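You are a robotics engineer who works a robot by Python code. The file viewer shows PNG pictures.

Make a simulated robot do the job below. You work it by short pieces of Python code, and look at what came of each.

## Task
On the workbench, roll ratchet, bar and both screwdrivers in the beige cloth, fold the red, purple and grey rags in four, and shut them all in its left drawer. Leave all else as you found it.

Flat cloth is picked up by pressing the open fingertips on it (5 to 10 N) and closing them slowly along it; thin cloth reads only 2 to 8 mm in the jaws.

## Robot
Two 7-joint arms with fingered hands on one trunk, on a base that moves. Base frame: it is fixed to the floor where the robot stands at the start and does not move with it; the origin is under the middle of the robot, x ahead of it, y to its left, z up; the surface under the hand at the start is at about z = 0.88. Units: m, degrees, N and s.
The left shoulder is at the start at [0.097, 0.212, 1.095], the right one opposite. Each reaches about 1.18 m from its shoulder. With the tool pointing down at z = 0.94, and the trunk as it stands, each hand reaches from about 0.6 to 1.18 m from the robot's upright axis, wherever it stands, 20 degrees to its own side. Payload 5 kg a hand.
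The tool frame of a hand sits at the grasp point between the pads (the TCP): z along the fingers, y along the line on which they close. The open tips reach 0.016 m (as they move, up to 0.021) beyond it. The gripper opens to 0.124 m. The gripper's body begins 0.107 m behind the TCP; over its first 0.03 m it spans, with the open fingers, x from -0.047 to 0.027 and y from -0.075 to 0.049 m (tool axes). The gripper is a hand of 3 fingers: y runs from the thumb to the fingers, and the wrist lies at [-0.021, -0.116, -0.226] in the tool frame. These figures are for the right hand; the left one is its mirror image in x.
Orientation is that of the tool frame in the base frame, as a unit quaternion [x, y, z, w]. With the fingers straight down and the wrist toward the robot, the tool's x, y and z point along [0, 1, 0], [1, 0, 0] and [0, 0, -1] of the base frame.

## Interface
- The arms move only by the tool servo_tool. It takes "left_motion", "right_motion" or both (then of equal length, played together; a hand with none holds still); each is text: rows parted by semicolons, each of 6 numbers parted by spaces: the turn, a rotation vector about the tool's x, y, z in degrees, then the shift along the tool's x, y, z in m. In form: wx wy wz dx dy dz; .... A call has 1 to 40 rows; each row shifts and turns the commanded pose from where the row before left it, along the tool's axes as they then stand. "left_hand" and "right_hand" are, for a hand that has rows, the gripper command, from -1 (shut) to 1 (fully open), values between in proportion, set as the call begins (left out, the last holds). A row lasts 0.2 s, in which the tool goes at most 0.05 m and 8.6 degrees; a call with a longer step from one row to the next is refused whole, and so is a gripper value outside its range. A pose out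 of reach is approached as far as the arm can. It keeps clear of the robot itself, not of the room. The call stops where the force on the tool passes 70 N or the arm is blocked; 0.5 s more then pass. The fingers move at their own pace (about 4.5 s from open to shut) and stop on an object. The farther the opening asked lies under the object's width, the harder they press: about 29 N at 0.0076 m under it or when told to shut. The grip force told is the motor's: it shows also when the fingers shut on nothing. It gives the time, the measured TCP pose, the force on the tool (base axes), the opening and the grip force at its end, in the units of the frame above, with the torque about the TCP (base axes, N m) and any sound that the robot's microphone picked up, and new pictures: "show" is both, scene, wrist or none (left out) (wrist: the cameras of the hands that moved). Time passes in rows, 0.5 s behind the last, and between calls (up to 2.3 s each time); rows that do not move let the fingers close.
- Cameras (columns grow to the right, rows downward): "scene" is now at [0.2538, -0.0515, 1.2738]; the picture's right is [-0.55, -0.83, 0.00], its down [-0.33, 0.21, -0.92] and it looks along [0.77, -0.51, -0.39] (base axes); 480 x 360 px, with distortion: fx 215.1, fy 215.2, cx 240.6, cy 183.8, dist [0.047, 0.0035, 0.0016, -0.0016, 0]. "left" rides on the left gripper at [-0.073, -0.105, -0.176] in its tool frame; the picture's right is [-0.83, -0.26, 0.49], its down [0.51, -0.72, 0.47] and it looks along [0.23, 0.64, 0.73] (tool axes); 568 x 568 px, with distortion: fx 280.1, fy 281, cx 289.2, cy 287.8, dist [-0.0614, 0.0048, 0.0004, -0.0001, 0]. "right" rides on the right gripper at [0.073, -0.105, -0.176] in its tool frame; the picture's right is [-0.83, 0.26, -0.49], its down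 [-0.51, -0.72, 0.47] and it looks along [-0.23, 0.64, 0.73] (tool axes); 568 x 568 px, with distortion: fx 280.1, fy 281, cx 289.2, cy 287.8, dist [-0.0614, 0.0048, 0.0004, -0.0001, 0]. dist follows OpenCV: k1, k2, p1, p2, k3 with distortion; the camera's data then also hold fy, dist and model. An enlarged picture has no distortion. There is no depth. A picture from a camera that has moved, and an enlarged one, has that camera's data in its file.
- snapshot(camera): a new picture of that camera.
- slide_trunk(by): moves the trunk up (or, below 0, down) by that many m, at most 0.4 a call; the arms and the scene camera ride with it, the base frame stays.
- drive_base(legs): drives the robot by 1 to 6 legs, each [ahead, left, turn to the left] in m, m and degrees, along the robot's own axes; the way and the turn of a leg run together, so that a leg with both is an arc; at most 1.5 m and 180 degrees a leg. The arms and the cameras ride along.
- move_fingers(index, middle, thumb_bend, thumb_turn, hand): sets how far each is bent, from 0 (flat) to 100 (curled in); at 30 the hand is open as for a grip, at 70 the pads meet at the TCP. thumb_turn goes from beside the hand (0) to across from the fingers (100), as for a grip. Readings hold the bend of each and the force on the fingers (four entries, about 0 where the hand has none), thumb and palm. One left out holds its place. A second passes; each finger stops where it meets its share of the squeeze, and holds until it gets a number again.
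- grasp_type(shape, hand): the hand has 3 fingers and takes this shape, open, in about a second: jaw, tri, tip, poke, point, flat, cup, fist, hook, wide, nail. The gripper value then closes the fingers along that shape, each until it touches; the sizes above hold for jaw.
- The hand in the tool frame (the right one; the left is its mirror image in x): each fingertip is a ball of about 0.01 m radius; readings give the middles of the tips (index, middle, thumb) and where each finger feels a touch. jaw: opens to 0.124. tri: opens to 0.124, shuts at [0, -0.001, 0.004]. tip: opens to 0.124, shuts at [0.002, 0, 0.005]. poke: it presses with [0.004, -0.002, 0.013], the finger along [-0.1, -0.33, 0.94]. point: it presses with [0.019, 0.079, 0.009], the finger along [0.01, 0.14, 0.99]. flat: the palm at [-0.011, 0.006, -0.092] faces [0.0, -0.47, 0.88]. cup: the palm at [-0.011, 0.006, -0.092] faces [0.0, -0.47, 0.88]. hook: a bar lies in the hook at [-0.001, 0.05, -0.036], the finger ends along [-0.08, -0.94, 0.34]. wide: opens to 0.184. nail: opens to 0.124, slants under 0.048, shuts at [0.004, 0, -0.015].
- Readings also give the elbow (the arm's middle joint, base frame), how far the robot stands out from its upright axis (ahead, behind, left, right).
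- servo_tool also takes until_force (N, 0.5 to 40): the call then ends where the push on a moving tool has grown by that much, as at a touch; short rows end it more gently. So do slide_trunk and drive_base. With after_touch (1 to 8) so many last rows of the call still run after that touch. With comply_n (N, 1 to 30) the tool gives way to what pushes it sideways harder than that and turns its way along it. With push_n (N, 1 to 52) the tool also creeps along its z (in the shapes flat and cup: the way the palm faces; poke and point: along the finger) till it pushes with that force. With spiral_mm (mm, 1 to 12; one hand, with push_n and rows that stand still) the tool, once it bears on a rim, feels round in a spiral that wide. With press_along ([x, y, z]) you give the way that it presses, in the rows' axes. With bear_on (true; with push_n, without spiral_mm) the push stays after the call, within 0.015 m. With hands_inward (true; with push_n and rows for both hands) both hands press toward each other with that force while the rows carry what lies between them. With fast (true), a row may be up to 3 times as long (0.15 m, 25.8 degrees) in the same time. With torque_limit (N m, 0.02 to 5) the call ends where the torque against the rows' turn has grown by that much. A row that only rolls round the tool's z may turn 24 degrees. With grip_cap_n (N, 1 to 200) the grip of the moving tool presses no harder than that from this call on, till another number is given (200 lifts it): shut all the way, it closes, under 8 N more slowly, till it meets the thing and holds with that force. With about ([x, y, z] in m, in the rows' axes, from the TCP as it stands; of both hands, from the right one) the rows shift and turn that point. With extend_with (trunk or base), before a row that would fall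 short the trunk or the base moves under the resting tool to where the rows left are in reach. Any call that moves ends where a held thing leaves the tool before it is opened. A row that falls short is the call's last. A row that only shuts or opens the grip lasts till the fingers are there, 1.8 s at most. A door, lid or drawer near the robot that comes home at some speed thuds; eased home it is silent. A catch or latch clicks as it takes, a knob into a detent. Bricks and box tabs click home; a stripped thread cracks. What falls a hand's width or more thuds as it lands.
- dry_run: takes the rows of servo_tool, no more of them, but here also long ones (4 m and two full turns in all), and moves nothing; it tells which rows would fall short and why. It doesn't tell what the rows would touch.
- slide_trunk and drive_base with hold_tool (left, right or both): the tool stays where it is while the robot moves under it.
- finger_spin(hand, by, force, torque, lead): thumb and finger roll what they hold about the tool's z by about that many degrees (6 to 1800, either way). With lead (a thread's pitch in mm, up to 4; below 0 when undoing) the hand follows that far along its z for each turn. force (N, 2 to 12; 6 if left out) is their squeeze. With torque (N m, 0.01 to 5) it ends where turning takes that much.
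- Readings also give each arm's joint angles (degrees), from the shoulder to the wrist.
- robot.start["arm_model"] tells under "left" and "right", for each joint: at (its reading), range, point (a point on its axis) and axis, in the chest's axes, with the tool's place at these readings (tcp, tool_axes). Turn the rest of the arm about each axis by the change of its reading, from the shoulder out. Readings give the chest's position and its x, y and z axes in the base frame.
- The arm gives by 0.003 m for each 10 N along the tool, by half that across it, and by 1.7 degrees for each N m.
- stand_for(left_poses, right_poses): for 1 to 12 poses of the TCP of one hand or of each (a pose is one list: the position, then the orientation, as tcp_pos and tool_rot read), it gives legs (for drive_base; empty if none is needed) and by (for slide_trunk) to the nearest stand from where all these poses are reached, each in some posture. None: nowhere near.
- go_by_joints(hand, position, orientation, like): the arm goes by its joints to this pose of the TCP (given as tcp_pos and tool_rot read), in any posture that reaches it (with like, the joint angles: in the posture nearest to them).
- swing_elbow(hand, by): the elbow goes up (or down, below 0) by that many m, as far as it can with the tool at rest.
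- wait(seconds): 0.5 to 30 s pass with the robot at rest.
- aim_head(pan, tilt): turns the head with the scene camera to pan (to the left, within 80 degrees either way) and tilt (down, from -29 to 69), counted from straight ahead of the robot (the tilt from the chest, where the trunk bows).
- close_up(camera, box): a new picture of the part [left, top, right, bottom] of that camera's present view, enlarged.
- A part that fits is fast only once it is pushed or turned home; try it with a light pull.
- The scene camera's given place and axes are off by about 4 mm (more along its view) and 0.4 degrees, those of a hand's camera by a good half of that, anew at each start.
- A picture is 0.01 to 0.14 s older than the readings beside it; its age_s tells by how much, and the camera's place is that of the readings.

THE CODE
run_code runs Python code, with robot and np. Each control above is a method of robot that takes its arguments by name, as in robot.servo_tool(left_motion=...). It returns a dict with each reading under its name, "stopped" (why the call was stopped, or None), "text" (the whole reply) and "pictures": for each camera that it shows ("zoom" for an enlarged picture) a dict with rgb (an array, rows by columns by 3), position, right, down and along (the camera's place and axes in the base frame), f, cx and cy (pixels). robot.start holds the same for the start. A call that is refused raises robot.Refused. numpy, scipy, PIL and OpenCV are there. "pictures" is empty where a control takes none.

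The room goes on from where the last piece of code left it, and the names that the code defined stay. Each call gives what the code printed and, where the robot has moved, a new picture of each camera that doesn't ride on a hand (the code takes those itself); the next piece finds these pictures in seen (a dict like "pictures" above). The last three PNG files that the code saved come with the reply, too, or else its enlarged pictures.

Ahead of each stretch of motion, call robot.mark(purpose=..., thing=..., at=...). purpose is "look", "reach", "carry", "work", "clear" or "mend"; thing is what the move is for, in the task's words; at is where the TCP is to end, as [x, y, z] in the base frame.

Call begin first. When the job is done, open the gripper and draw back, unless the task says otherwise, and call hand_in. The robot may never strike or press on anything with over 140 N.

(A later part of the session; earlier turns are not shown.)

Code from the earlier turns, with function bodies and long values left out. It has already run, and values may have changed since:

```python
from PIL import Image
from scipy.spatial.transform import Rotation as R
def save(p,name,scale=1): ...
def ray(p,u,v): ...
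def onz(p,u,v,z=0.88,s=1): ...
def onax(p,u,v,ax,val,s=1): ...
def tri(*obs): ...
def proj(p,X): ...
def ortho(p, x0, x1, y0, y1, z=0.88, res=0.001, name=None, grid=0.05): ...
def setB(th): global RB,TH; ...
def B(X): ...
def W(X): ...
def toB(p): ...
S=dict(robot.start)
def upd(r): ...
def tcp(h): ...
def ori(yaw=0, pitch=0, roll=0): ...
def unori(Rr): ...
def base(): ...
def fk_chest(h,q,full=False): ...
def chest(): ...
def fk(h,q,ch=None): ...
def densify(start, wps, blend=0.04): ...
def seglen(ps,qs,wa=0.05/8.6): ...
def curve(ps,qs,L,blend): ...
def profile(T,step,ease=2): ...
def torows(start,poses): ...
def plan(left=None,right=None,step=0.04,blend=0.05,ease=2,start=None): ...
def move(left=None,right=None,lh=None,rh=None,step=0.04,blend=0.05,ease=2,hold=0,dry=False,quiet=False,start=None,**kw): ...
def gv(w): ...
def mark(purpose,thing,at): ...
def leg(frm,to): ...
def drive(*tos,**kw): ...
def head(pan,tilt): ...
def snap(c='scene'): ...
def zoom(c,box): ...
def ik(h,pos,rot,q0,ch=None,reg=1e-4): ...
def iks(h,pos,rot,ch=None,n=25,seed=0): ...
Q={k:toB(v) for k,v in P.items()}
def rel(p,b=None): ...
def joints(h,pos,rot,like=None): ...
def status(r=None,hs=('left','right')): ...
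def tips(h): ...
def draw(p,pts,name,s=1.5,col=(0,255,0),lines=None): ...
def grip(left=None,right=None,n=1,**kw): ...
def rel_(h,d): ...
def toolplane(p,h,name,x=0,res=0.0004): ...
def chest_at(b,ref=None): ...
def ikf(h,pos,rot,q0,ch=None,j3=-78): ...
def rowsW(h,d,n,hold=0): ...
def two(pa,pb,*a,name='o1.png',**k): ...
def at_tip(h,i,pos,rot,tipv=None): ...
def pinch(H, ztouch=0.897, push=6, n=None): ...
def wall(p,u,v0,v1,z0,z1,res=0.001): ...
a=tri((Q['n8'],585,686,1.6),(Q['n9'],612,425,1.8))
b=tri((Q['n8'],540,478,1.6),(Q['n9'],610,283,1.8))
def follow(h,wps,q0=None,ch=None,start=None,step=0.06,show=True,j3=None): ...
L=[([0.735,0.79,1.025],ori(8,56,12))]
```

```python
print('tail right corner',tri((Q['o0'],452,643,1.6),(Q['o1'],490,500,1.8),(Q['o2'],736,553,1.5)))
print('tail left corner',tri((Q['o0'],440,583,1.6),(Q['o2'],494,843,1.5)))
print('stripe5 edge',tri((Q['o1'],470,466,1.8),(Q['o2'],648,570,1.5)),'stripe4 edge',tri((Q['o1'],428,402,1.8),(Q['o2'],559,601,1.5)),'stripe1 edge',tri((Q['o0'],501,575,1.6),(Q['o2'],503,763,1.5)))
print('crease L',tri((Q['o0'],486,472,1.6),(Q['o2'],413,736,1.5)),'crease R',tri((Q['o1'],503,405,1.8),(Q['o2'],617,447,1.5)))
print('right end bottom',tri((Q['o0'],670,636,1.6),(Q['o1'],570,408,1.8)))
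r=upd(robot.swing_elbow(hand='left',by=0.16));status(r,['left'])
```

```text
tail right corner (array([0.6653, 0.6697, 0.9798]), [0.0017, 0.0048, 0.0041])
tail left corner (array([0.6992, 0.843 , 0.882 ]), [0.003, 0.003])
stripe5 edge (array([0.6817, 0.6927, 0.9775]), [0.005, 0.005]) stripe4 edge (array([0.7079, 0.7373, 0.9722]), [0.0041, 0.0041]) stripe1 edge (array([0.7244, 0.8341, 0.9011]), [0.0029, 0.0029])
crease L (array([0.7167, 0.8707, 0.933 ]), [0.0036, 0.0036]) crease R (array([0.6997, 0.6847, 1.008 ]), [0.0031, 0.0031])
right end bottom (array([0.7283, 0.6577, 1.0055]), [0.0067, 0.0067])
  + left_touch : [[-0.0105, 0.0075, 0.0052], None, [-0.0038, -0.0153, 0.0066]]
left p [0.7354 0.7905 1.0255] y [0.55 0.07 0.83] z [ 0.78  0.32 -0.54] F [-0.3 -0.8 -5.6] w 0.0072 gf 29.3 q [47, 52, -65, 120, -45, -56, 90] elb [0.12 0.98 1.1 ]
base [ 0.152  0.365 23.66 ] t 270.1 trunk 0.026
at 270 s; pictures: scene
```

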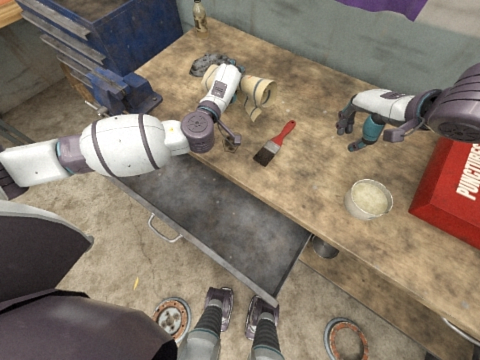

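```python
move(left=[([0.70,0.79,1.008],ori(8,60,10)),([0.66,0.79,0.968],ori(8,64,6))],step=0.015)
Q['o3']=zoom('right',[10,50,260,240]);save(Q['o3'],'z1.png',1.6)
Q['o4']=zoom('scene',[170,60,310,165]);save(Q['o4'],'z2.png',1.8)
Q['o5']=snap('left');draw(Q['o5'],None,'left.png')
print(B(S['left_wrist_torque']))
```

```text
+ left_touch : [[-0.0114, 0.0072, 0.0057], None, [-0.0045, -0.0148, 0.0068]]
left p [0.6596 0.789  0.9678] y [0.43 0.06 0.9 ] z [ 0.87  0.23 -0.44] F [-0.2 -0.9 -6.3] w 0.0072 gf 28.9 q [36, 58, -66, 118, -72, -54, 115] elb [0.05 0.98 1.1 ]
base [ 0.152  0.365 23.66 ] t 272.8 trunk 0.026
[-0.0914 -0.0857  0.17  ]
at 273 s; pictures: scene, z1.png, z2.png, left.png
```

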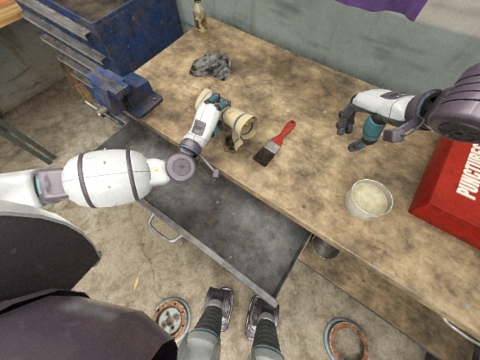

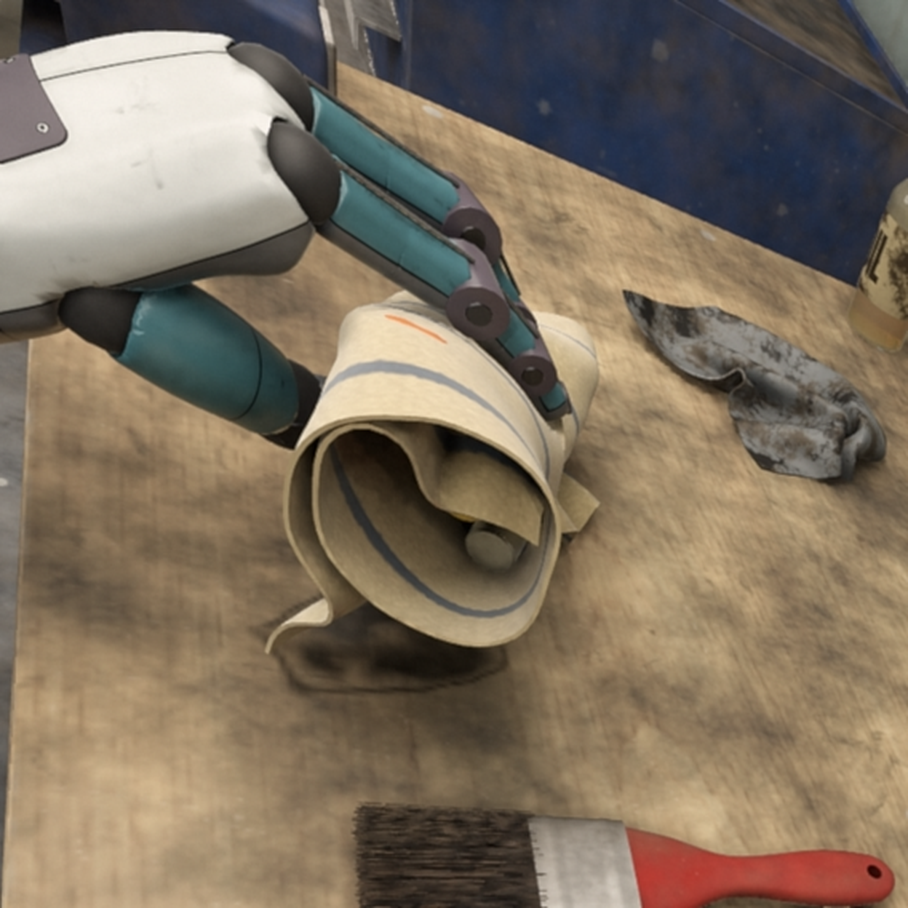

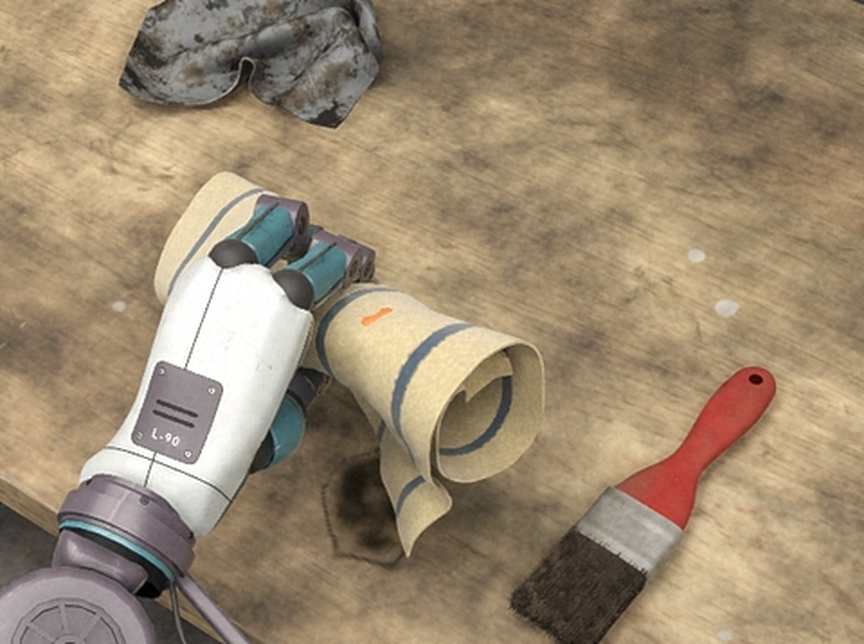

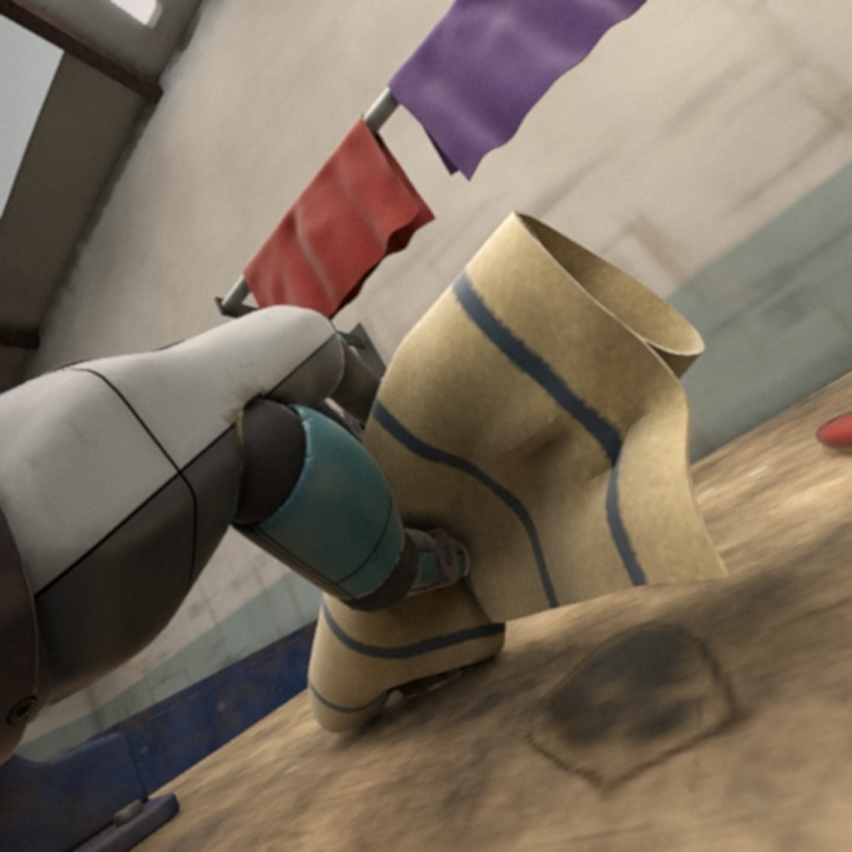

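```python
L=[([0.655,0.79,0.958],ori(7,74,3)),([0.612,0.79,0.928],ori(5,75,0))]
follow('left',L)
move(left=L,step=0.012,until_force=7)
Q['o6']=zoom('right',[0,60,250,250]);save(Q['o6'],'z1.png',1.6)
Q['o7']=zoom('scene',[160,70,300,175]);save(Q['o7'],'z2.png',1.8)
Q['o8']=snap('left');draw(Q['o8'],None,'left.png')
print(B(S['left_wrist_torque']))
```

```text
left [0.655 0.79  0.958] err 0.0 q [ 34.  56. -66. 111. -90. -58. 132.] elb [0.05 0.96 1.09] wr [0.41 0.77 0.91]
left [0.612 0.79  0.928] err 0.0 q [  29.   59.  -66.  109. -100.  -59.  143.] elb [0.02 0.97 1.09] wr [0.36 0.79 0.87]
  + left_touch : [[-0.0107, 0.0068, 0.0063], None, [-0.0044, -0.0149, 0.0078]]
left p [0.6118 0.7905 0.9283] y [0.25 0.03 0.97] z [ 0.96  0.08 -0.26] F [ 0.1 -1.1 -5.2] w 0.0072 gf 28.5 q [32, 59, -70, 109, -99, -61, 142] elb [0.03 0.97 1.1 ]
base [ 0.152  0.365 23.66 ] t 277.0 trunk 0.026
[-0.0892 -0.0542  0.18  ]
at 277 s; pictures: scene, z1.png, z2.png, left.png
```

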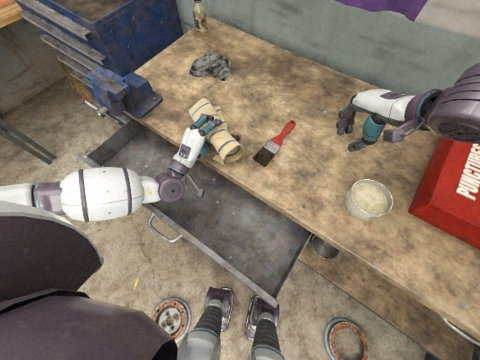

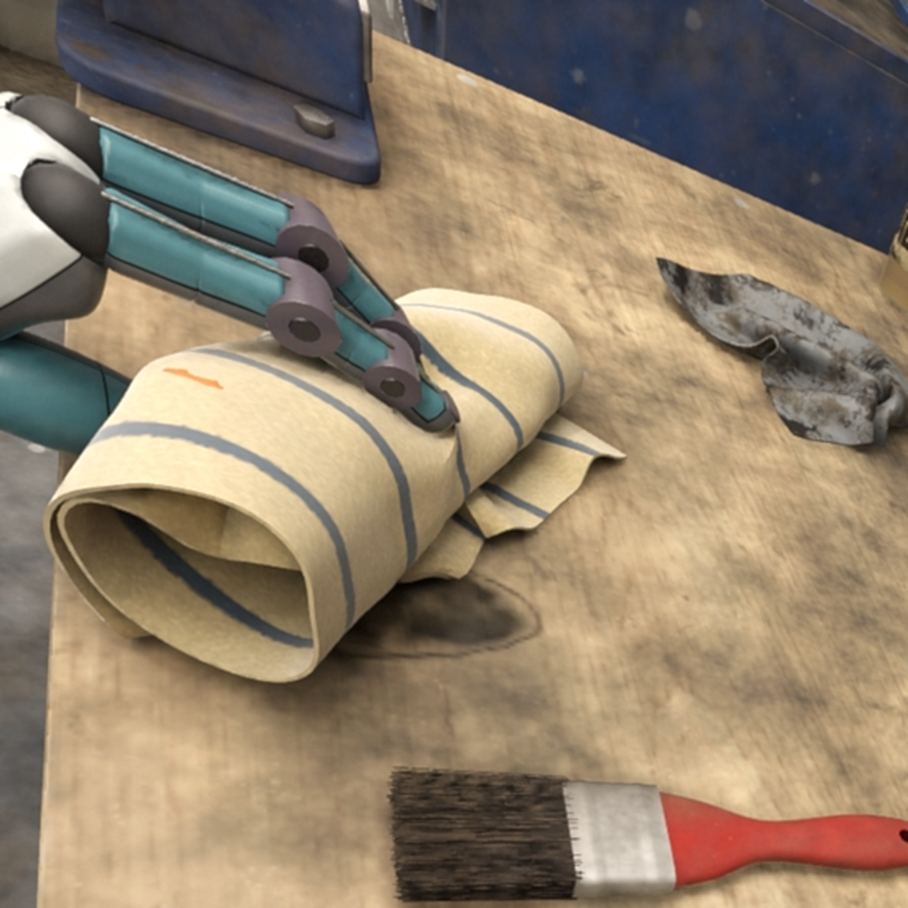

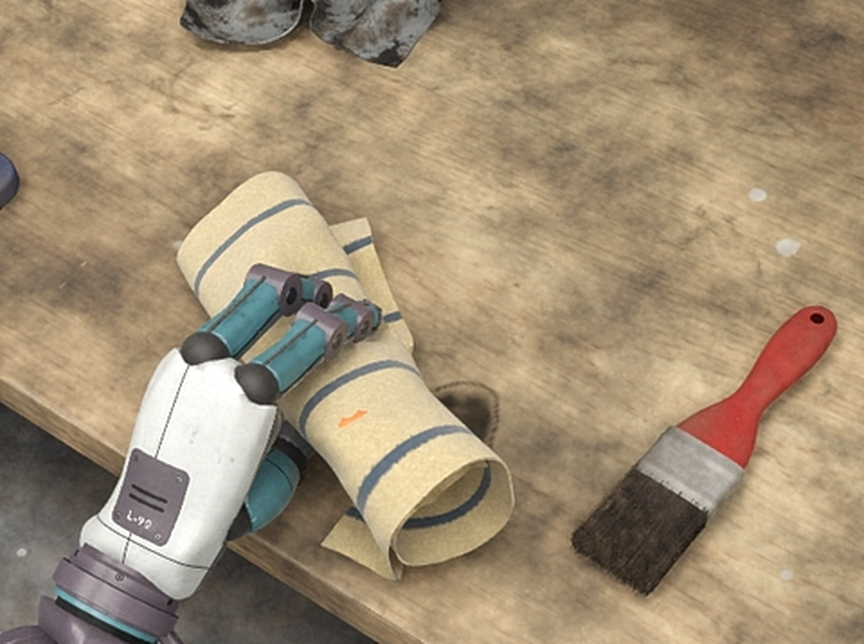

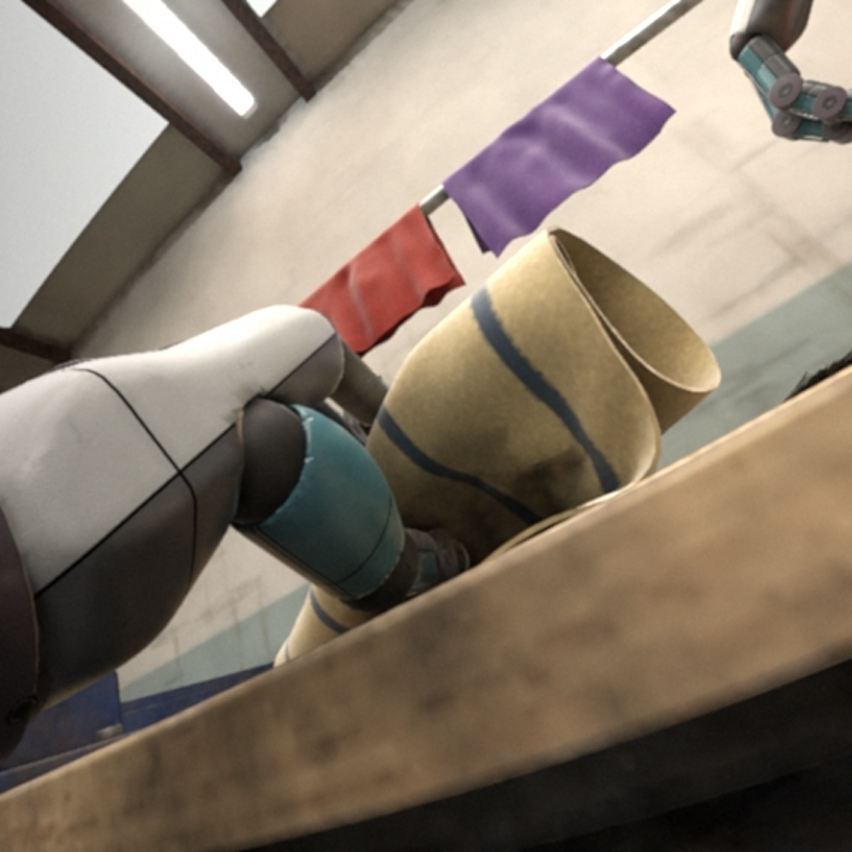

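```python
move(left=[([0.617,0.791,0.912],ori(7,68,0))],step=0.005,until_force=4.5)
print(tips('left'))
p0=tcp('left')[0]
move(left=[(p0+[-0.004,0,0.017],ori(7,66,0))],lh=gv(0.045),step=0.003,ease=0,hold=2)
print(tips('left'))
Q['o9']=zoom('right',[0,60,250,250]);save(Q['o9'],'z1.png',1.6)
Q['o10']=zoom('scene',[160,70,300,175]);save(Q['o10'],'z2.png',1.8)
```

```text
STOPPED: stopped in row 9 (left hand): the force on the tool changed by as much as was asked; the commanded pose now lies on the row's line, as far along as the tool got
  + left_touch : [[-0.0098, 0.0063, 0.0066], None, [-0.0037, -0.0156, 0.007]]
  + stopped in row 9 (left hand) : the force on the tool changed by as much as was asked; the commanded pose now lies on the row's line, as far along as the tool got
left p [0.6151 0.7905 0.9173] y [0.34 0.04 0.94] z [ 0.93  0.11 -0.34] F [-0.5 -1.7 -3. ] w 0.0076 gf 29.0 q [33, 60, -70, 111, -93, -58, 137] elb [0.03 0.97 1.1 ]
base [ 0.152  0.365 23.66 ] t 279.4 trunk 0.026
[[0.6257 0.7813 0.9294]
 [0.6204 0.8086 0.9232]
 [0.6112 0.79   0.8948]]
  + left_mean force : [0.13, -1.17, -3.72]
  + right_mean force : [0.07, 0.43, 0.57]
left p [0.612  0.791  0.9335] y [0.41 0.05 0.91] z [ 0.9   0.11 -0.42] F [ 0.4 -0.9 -3.8] w 0.0457 gf 0.0 q [33, 62, -69, 116, -85, -54, 132] elb [0.02 0.98 1.12]
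base [ 0.152  0.365 23.66 ] t 282.0 trunk 0.026
[[0.6301 0.7852 0.9603]
 [0.6272 0.8088 0.9608]
 [0.6013 0.7892 0.899 ]]
at 282 s; pictures: scene, z1.png, z2.png
```

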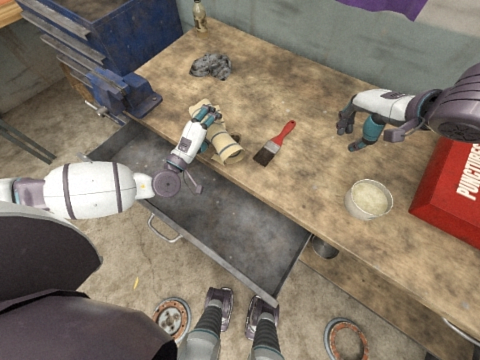

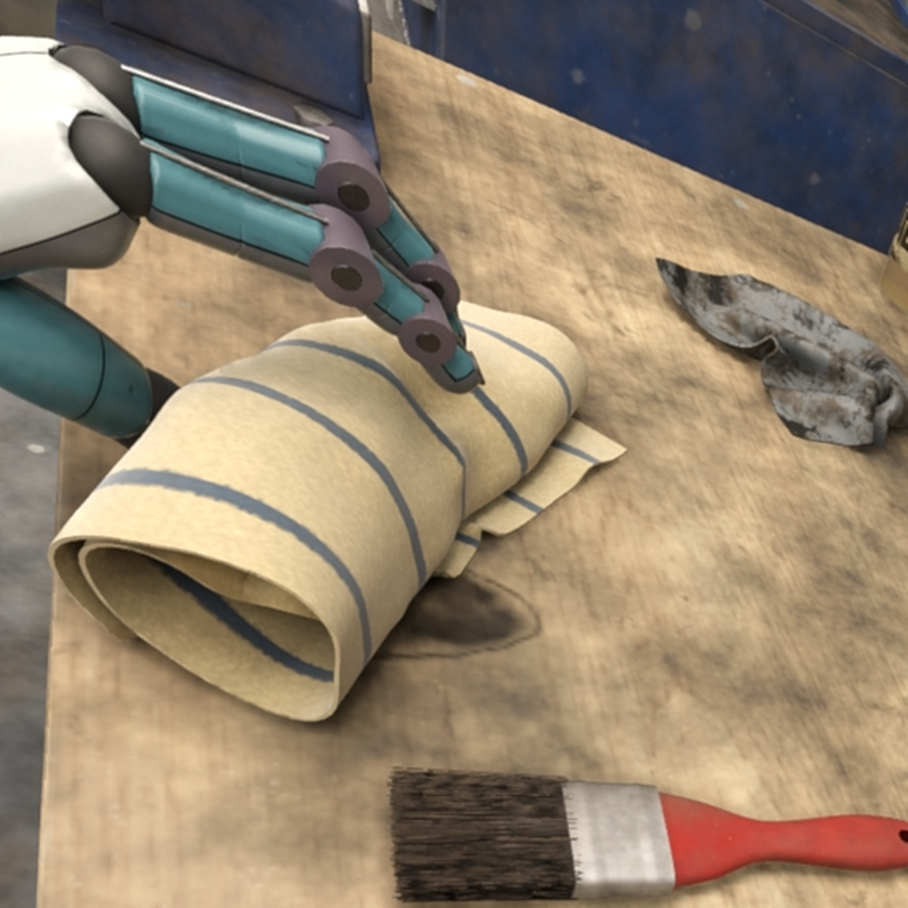

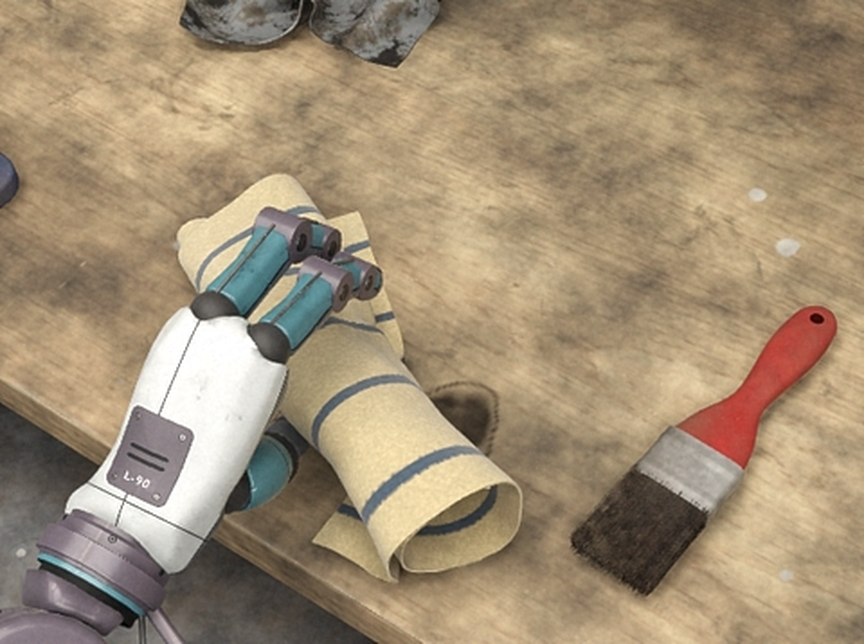

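```python
def play(PP,lh=None,rh=None,hold=0,quiet=False,**kw):
    a={h+'_motion':'; '.join(torows(tcp(h),PP[h])+['0 0 0 0 0 0']*hold) for h in PP}
    if lh is not None:a['left_hand']=lh
    if rh is not None:a['right_hand']=rh
    r=upd(robot.servo_tool(**a,**kw))
    if not quiet or r.get('stopped'): status(r,tuple(PP))
    return r
t0=tips('left')[2];PP=[]
for k in range(1,21):
    f=k/20;w=min(0.122,0.0457+0.0055*k);o=ori(7-27*f,66-56*f**1.5)
    PP.append(at_tip('left',2,t0+np.array([-0.006*f,0,-0.001*f]),o,[-0.001,-(w/2+0.0105),0.004-0.002*f]))
mark('work','beige cloth roll',PP[-1][0])
play({'left':PP},lh=1)
print(tips('left'))
Q['p0']=zoom('right',[0,60,250,250]);save(Q['p0'],'z1.png',1.6)
Q['p1']=zoom('scene',[160,70,300,175]);save(Q['p1'],'z2.png',1.8)
Q['p2']=snap('left');draw(Q['p2'],None,'left.png')
```

```text
left p [0.6615 0.7664 0.9133] y [ 0.93 -0.34  0.17] z [ 0.16 -0.06 -0.99] F [ 0.6 -0.5 -0.4] w 0.1199 gf 0.1 q [110, 54, -132, 114, 26, -16, 63] elb [0.22 1.03 1.37]
base [ 0.152  0.365 23.66 ] t 286.8 trunk 0.026
[[0.7253 0.734  0.9225]
 [0.7346 0.7579 0.9205]
 [0.595  0.7903 0.8989]]
at 287 s; pictures: scene, z1.png, z2.png, left.png
```

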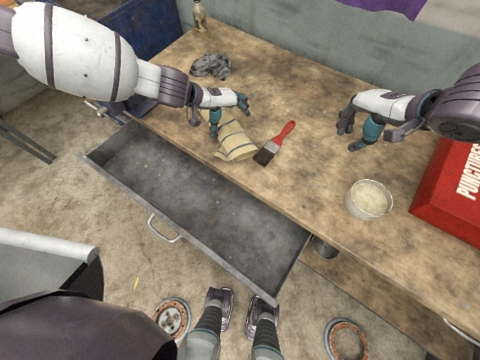

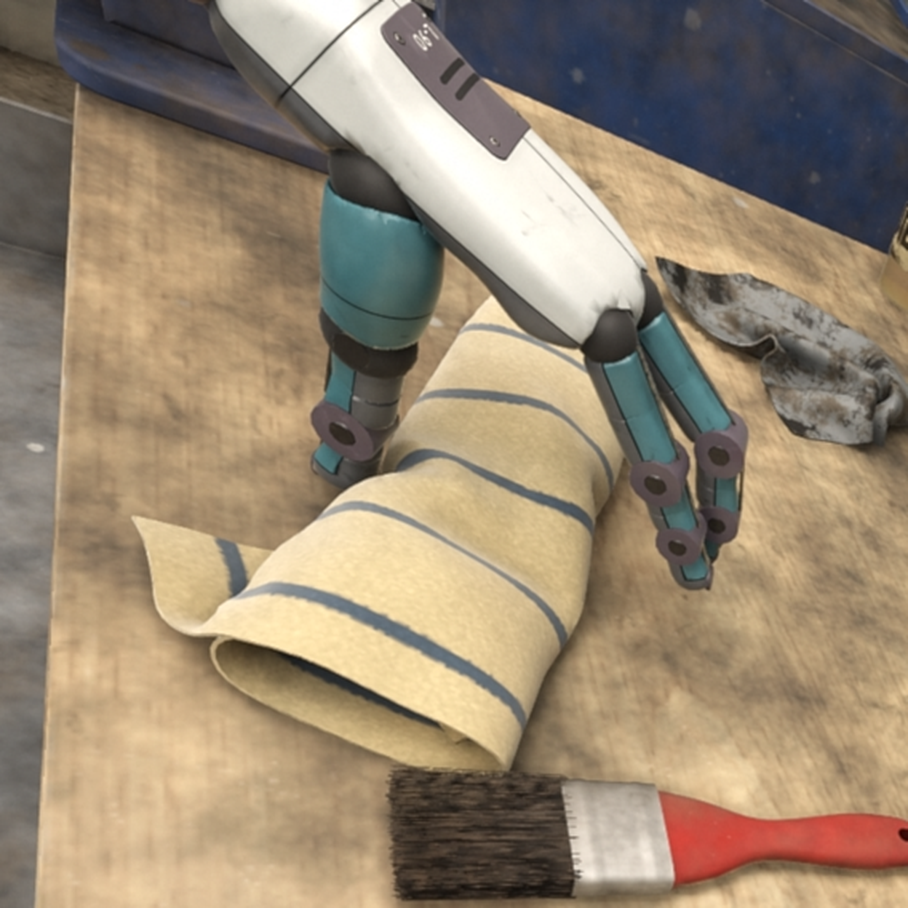

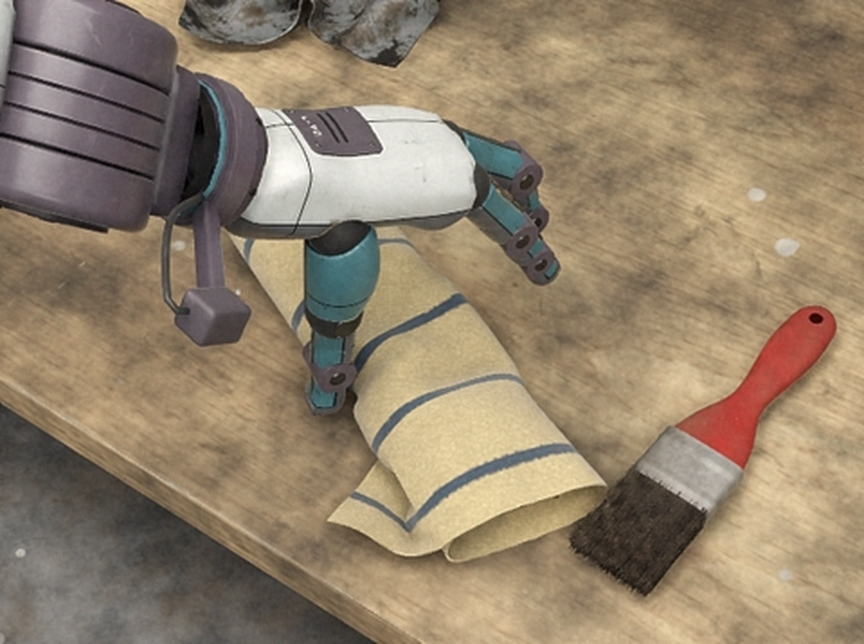

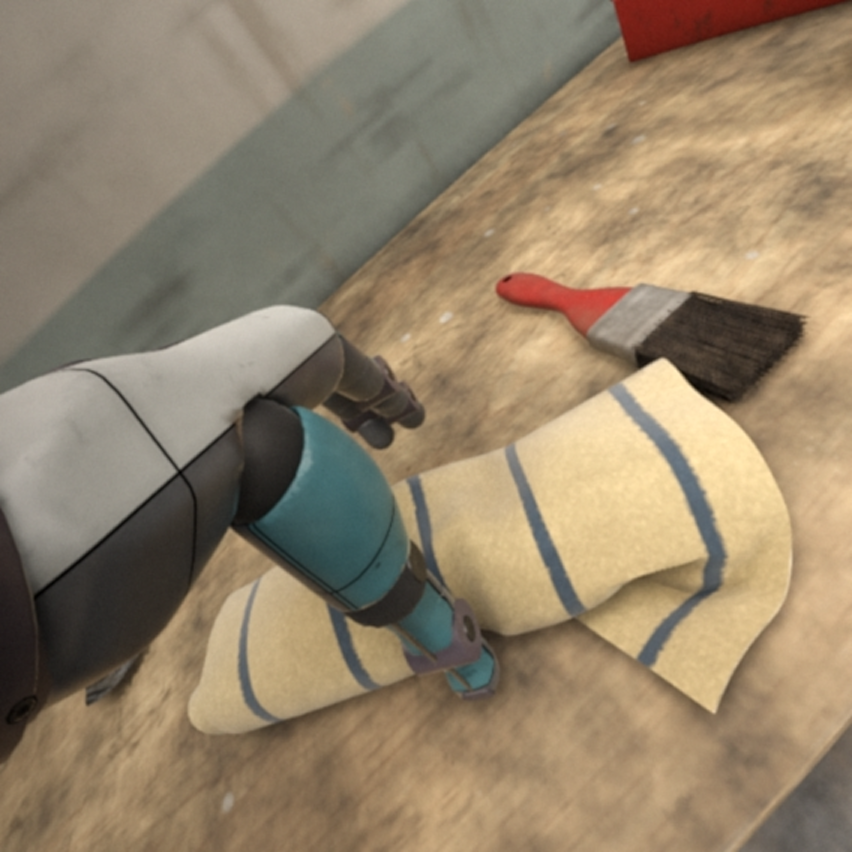

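```python
Q['p3']=zoom('left',[340,290,545,490]);save(Q['p3'],'z1.png',1.4)
Q['p4']=zoom('right',[30,170,160,290]);save(Q['p4'],'z2.png',1.4)
a=ortho(Q['p1'],0.5,0.8,0.58,1.0,z=0.905,res=0.0007,grid=0.05);b=ortho(Q['p2'],0.5,0.8,0.58,1.0,z=0.905,res=0.0007,grid=0.05)
Image.fromarray(np.hstack([a,b])).save('o1.png')
```

```text
at 287 s; pictures: z1.png, z2.png, o1.png
```

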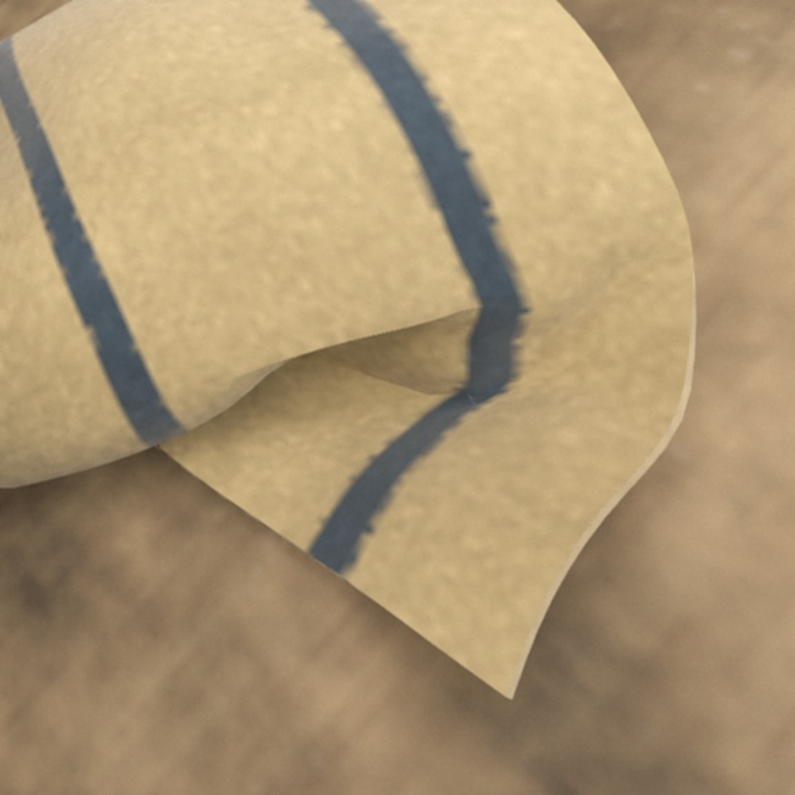

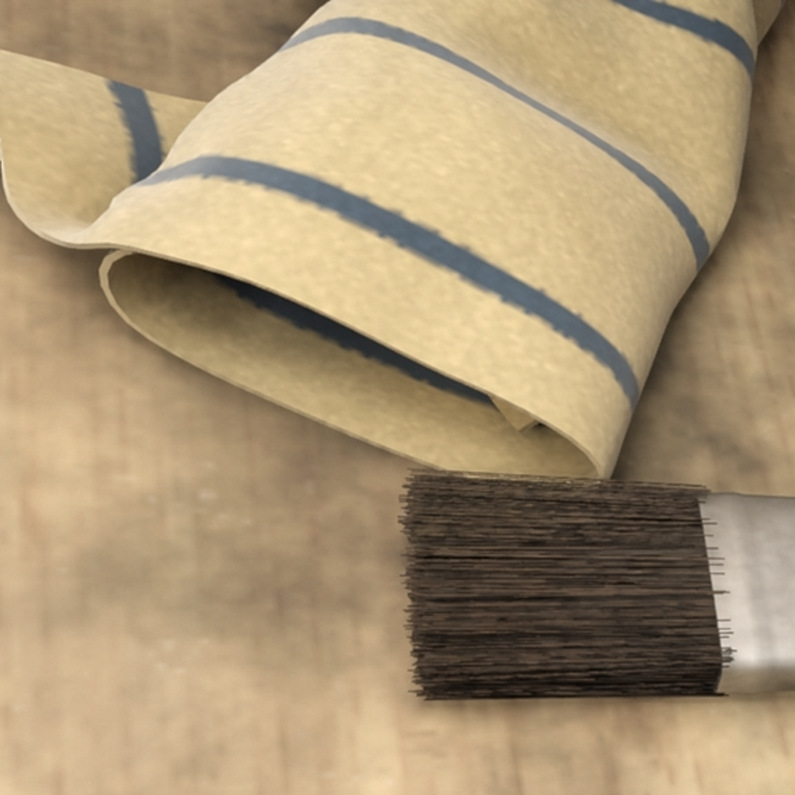

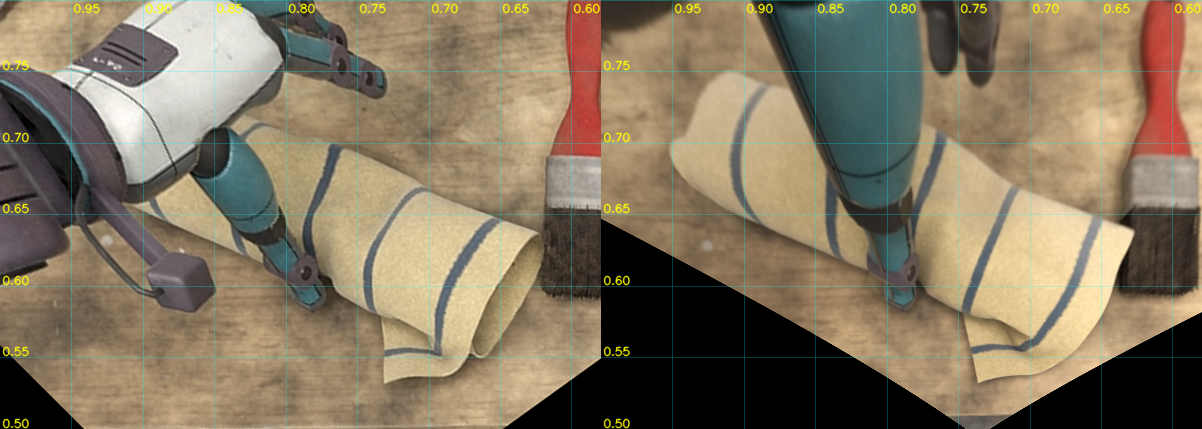

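```python
mark('reach','beige cloth roll',[0.661,0.80,0.898])
move(left=[([0.661,0.80,0.912],ori(-22,4)),([0.661,0.80,0.894],ori(-22,1))],step=0.012,until_force=3.5,blend=0.01)
move(left=[(rel_('left',[0,0,0.0015]),None)],lh=-1,step=0.002,ease=0,hold=16)
mark('carry','beige cloth roll',[0.38,0.945,0.76])
move(left=[(rel_('left',[0,0,0.045]),None)],step=0.012)
print(B(S['left_wrist_torque']),tips('left'))
Q['p5']=zoom('right',[0,60,250,250]);save(Q['p5'],'z1.png',1.6)
Q['p6']=zoom('scene',[160,70,300,175]);save(Q['p6'],'z2.png',1.8)
Q['p7']=snap('left');draw(Q['p7'],None,'left.png')
```

```text
STOPPED: stopped in row 7 (left hand): the force on the tool changed by as much as was asked; the commanded pose now lies on the row's line, as far along as the tool got
  + left_touch : [None, [0.0112, 0.0755, 0.0153], None]
  + stopped in row 7 (left hand) : the force on the tool changed by as much as was asked; the commanded pose now lies on the row's line, as far along as the tool got
left p [0.6607 0.7997 0.8966] y [ 0.93 -0.37  0.02] z [ 0.02 -0.01 -1.  ] F [0.8 0.2 0.2] w 0.1195 gf 0.0 q [120, 45, -147, 108, 43, -10, 55] elb [0.28 1.01 1.43]
base [ 0.152  0.365 23.66 ] t 289.6 trunk 0.026
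  + left_mean force : [0.54, -0.17, 0.3]
  + right_mean force : [-0.18, 0.3, 0.27]
left p [0.6607 0.7995 0.898 ] y [ 0.93 -0.38  0.02] z [ 0.02 -0.01 -1.  ] F [ 1.8 -0.6 -0.4] w 0.0274 gf 29.3 q [121, 45, -147, 108, 43, -10, 55] elb [0.28 1.   1.44]
base [ 0.152  0.365 23.66 ] t 293.5 trunk 0.026
  + left_touch : [[-0.0087, 0.0082, -0.0029], None, [0.0035, -0.0165, -0.0102]]
left p [0.6592 0.7999 0.9435] y [ 0.93 -0.37  0.02] z [ 0.02 -0.01 -1.  ] F [ 0.6 -0.5 -5.3] w 0.005 gf 29.6 q [126, 47, -146, 111, 61, -12, 38] elb [0.26 1.01 1.46]
base [ 0.152  0.365 23.66 ] t 295.9 trunk 0.026
[ 0.0502  0.0853 -0.01  ] [[0.6662 0.7876 0.9375]
 [0.6662 0.8155 0.94  ]
 [0.64   0.8129 0.9402]]
at 297 s; pictures: scene, z1.png, z2.png, left.png
```

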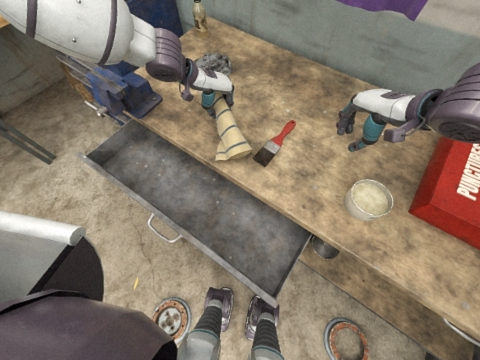

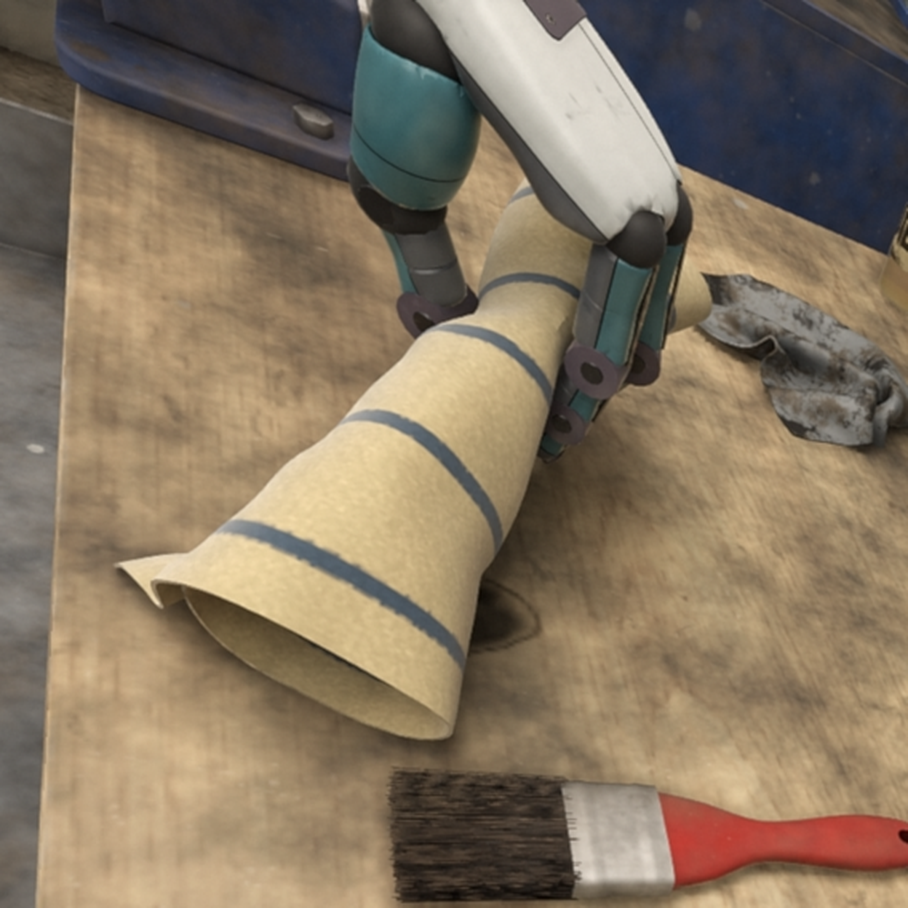

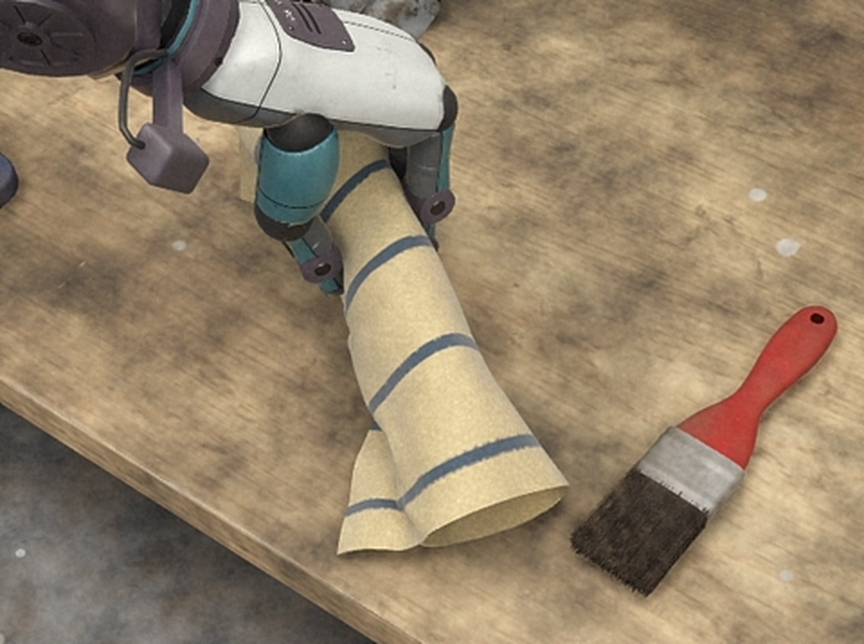

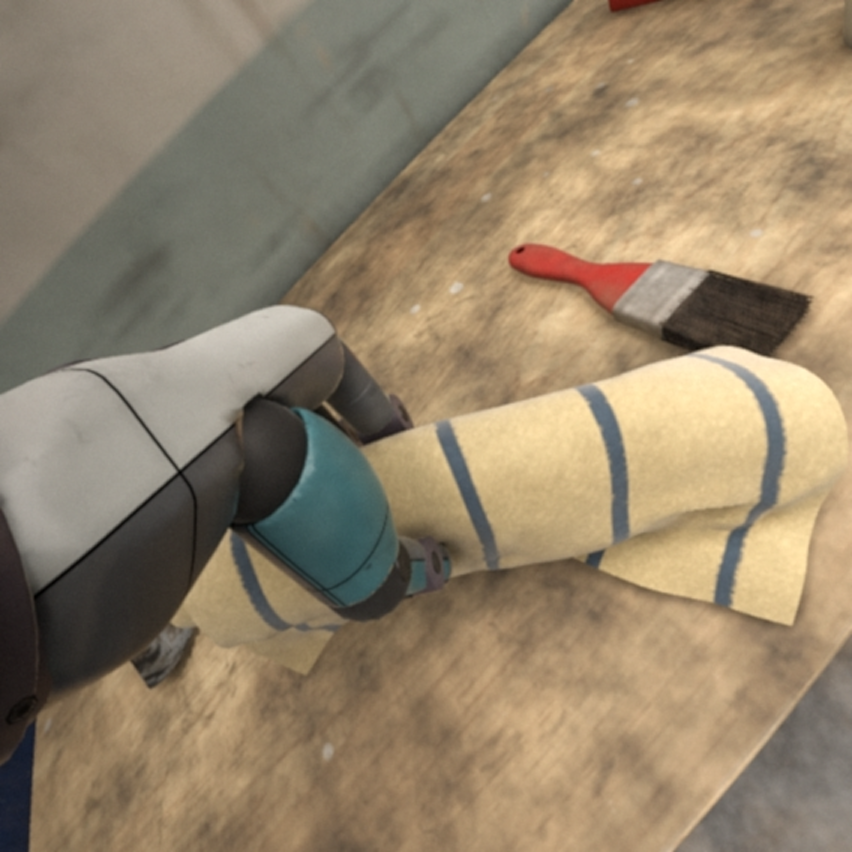

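```python
a=ortho(Q['p6'],0.5,0.8,0.58,1.0,z=0.915,res=0.0007,grid=0.05);b=ortho(Q['p7'],0.5,0.8,0.58,1.0,z=0.915,res=0.0007,grid=0.05)
Image.fromarray(np.hstack([a,b])).save('o1.png')
print('kink',tri((Q['p6'],402,503,1.8),(Q['p7'],753,518,1.5)),'corner',tri((Q['p6'],337,554,1.8),(Q['p7'],794,625,1.5),(Q['p5'],117,565,1.6)),'end far',tri((Q['p6'],568,487,1.8),(Q['p5'],452,736,1.6)))
g=np.array([0.615,0.712,0.90])
qR=follow('right',[(g+[0,0,0.06],ori(-24,1,22)),(g,None)],j3=-85)
for vc in(0.53,0.85):
    print('vc',vc)
    follow('right',[([0.43,vc-0.072,0.96],ori(0,10,22)),([0.385,vc-0.072,0.76],ori(0,5,22))],qR,j3=-85)
    follow('left',[([0.43,vc+0.028,0.96],ori(0,10,-20)),([0.385,vc+0.028,0.76],ori(0,5,-20))],j3=-100)
```

```text
kink (array([0.5603, 0.7033, 0.911 ]), [0.0008, 0.0008]) corner (array([0.5267, 0.7247, 0.8854]), [0.0014, 0.0009, 0.0009]) end far (array([0.6223, 0.6382, 0.9052]), [0.0021, 0.0021])
right [0.615 0.712 0.96 ] err 0.0 q [  78.   14.  -92.  115.   25. -114.  146.] elb [0.69 0.28 1.15] wr [0.46 0.67 1.16]
right [0.615 0.712 0.9  ] err 0.0 q [  64.   14.  -85.  111.   10. -113.  136.] elb [0.63 0.26 1.06] wr [0.46 0.67 1.1 ]
vc 0.53
right [0.43  0.458 0.96 ] err 0.0847 q [  97.    7. -130.  143.   36. -114.  171.] elb [0.71 0.34 1.28] wr [0.31 0.46 1.12]
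right [0.385 0.458 0.76 ] err 0.0557 q [ 16.  40. -85. 132. -40. -89. 116.] elb [ 0.4  -0.06  0.97] wr [0.25 0.35 0.95]
left [0.43  0.558 0.96 ] err 0.0486 q [  72.   71. -104.  143.    6.  -29.   86.] elb [0.06 1.04 1.25] wr [0.32 0.71 1.1 ]
left [0.385 0.558 0.76 ] err 0.0267 q [  46.   63. -100.  132.  -20.  -39.   96.] elb [0.05 1.   1.14] wr [0.25 0.66 0.95]
vc 0.85
right [0.43  0.778 0.96 ] err 0.0001 q [  86.   -5. -109.  118.   24. -114.  149.] elb [0.65 0.43 1.2 ] wr [0.28 0.67 1.14]
right [0.385 0.778 0.76 ] err 0.0001 q [ 32.   2. -85. 102. -27. -96. 112.] elb [0.41 0.26 0.9 ] wr [0.25 0.67 0.95]
left [0.43  0.878 0.96 ] err 0.0 q [  81.   95. -100.  124.  107.  -15.  -15.] elb [-0.11  1.    1.35] wr [0.28 0.98 1.14]
left [0.385 0.878 0.76 ] err 0.0002 q [ 51.  83. -91. 109. 163.  -5. -80.] elb [-0.04  1.02  1.28] wr [0.25 0.98 0.95]
at 297 s; pictures: o1.png
```

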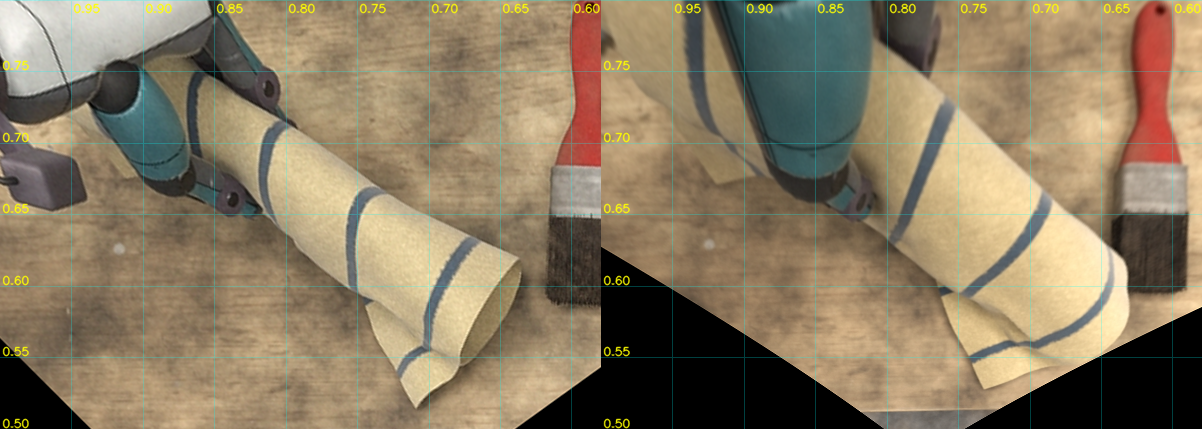

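```python
import inspect
ps=snap('scene'); pl=snap('left'); pr=snap('right')
save(ps,'s.png',2); save(pl,'l.png',1.5); save(pr,'r.png',1.5)
print(base()); print(tcp('left')[0], tcp('right')[0])
print(S.keys())
```

```text
[ 0.1523  0.3653 23.66  ]
[0.6592 0.7999 0.9435] [0.7109 0.4102 1.0493]
dict_keys(['stopped', 'text', 'clock', 'left_tcp_pos', 'left_tool_rot', 'left_force', 'left_wrist_torque', 'left_gripper_width', 'left_finger_force', 'left_shape', 'left_bend', 'left_finger forces', 'left_fingertips', 'left_joint angles', 'left_elbow', 'right_tcp_pos', 'right_tool_rot', 'right_force', 'right_wrist_torque', 'right_gripper_width', 'right_finger_force', 'right_shape', 'right_bend', 'right_finger forces', 'right_fingertips', 'right_joint angles', 'right_elbow', 'trunk travel left (down, up)', 'robot x, y, heading', 'stands out', 'chest position', 'chest axes', 'head pan, tilt', 'pictures', 'arm_model', "left joints allow a turn about the tool's z of", 'stops so far', 'stopped in leg 2', 'left_touch', 'stopped in row 7 (left hand)', 'left_mean force', 'right_mean force', "right joints allow a turn about the tool's z of", 'stopped in row 7 (right hand)', 'stopped in row 4 (left hand)', 'right_touch', 'stopped in row 6 (left hand)', 'stopped in row 8 (right hand)', 'left_still pressing with', 'right_still pressing with', 'stopped in row 2 (left hand)', 'stopped in row 9 (left hand)'])
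at 298 s; pictures: s.png, l.png, r.png
```

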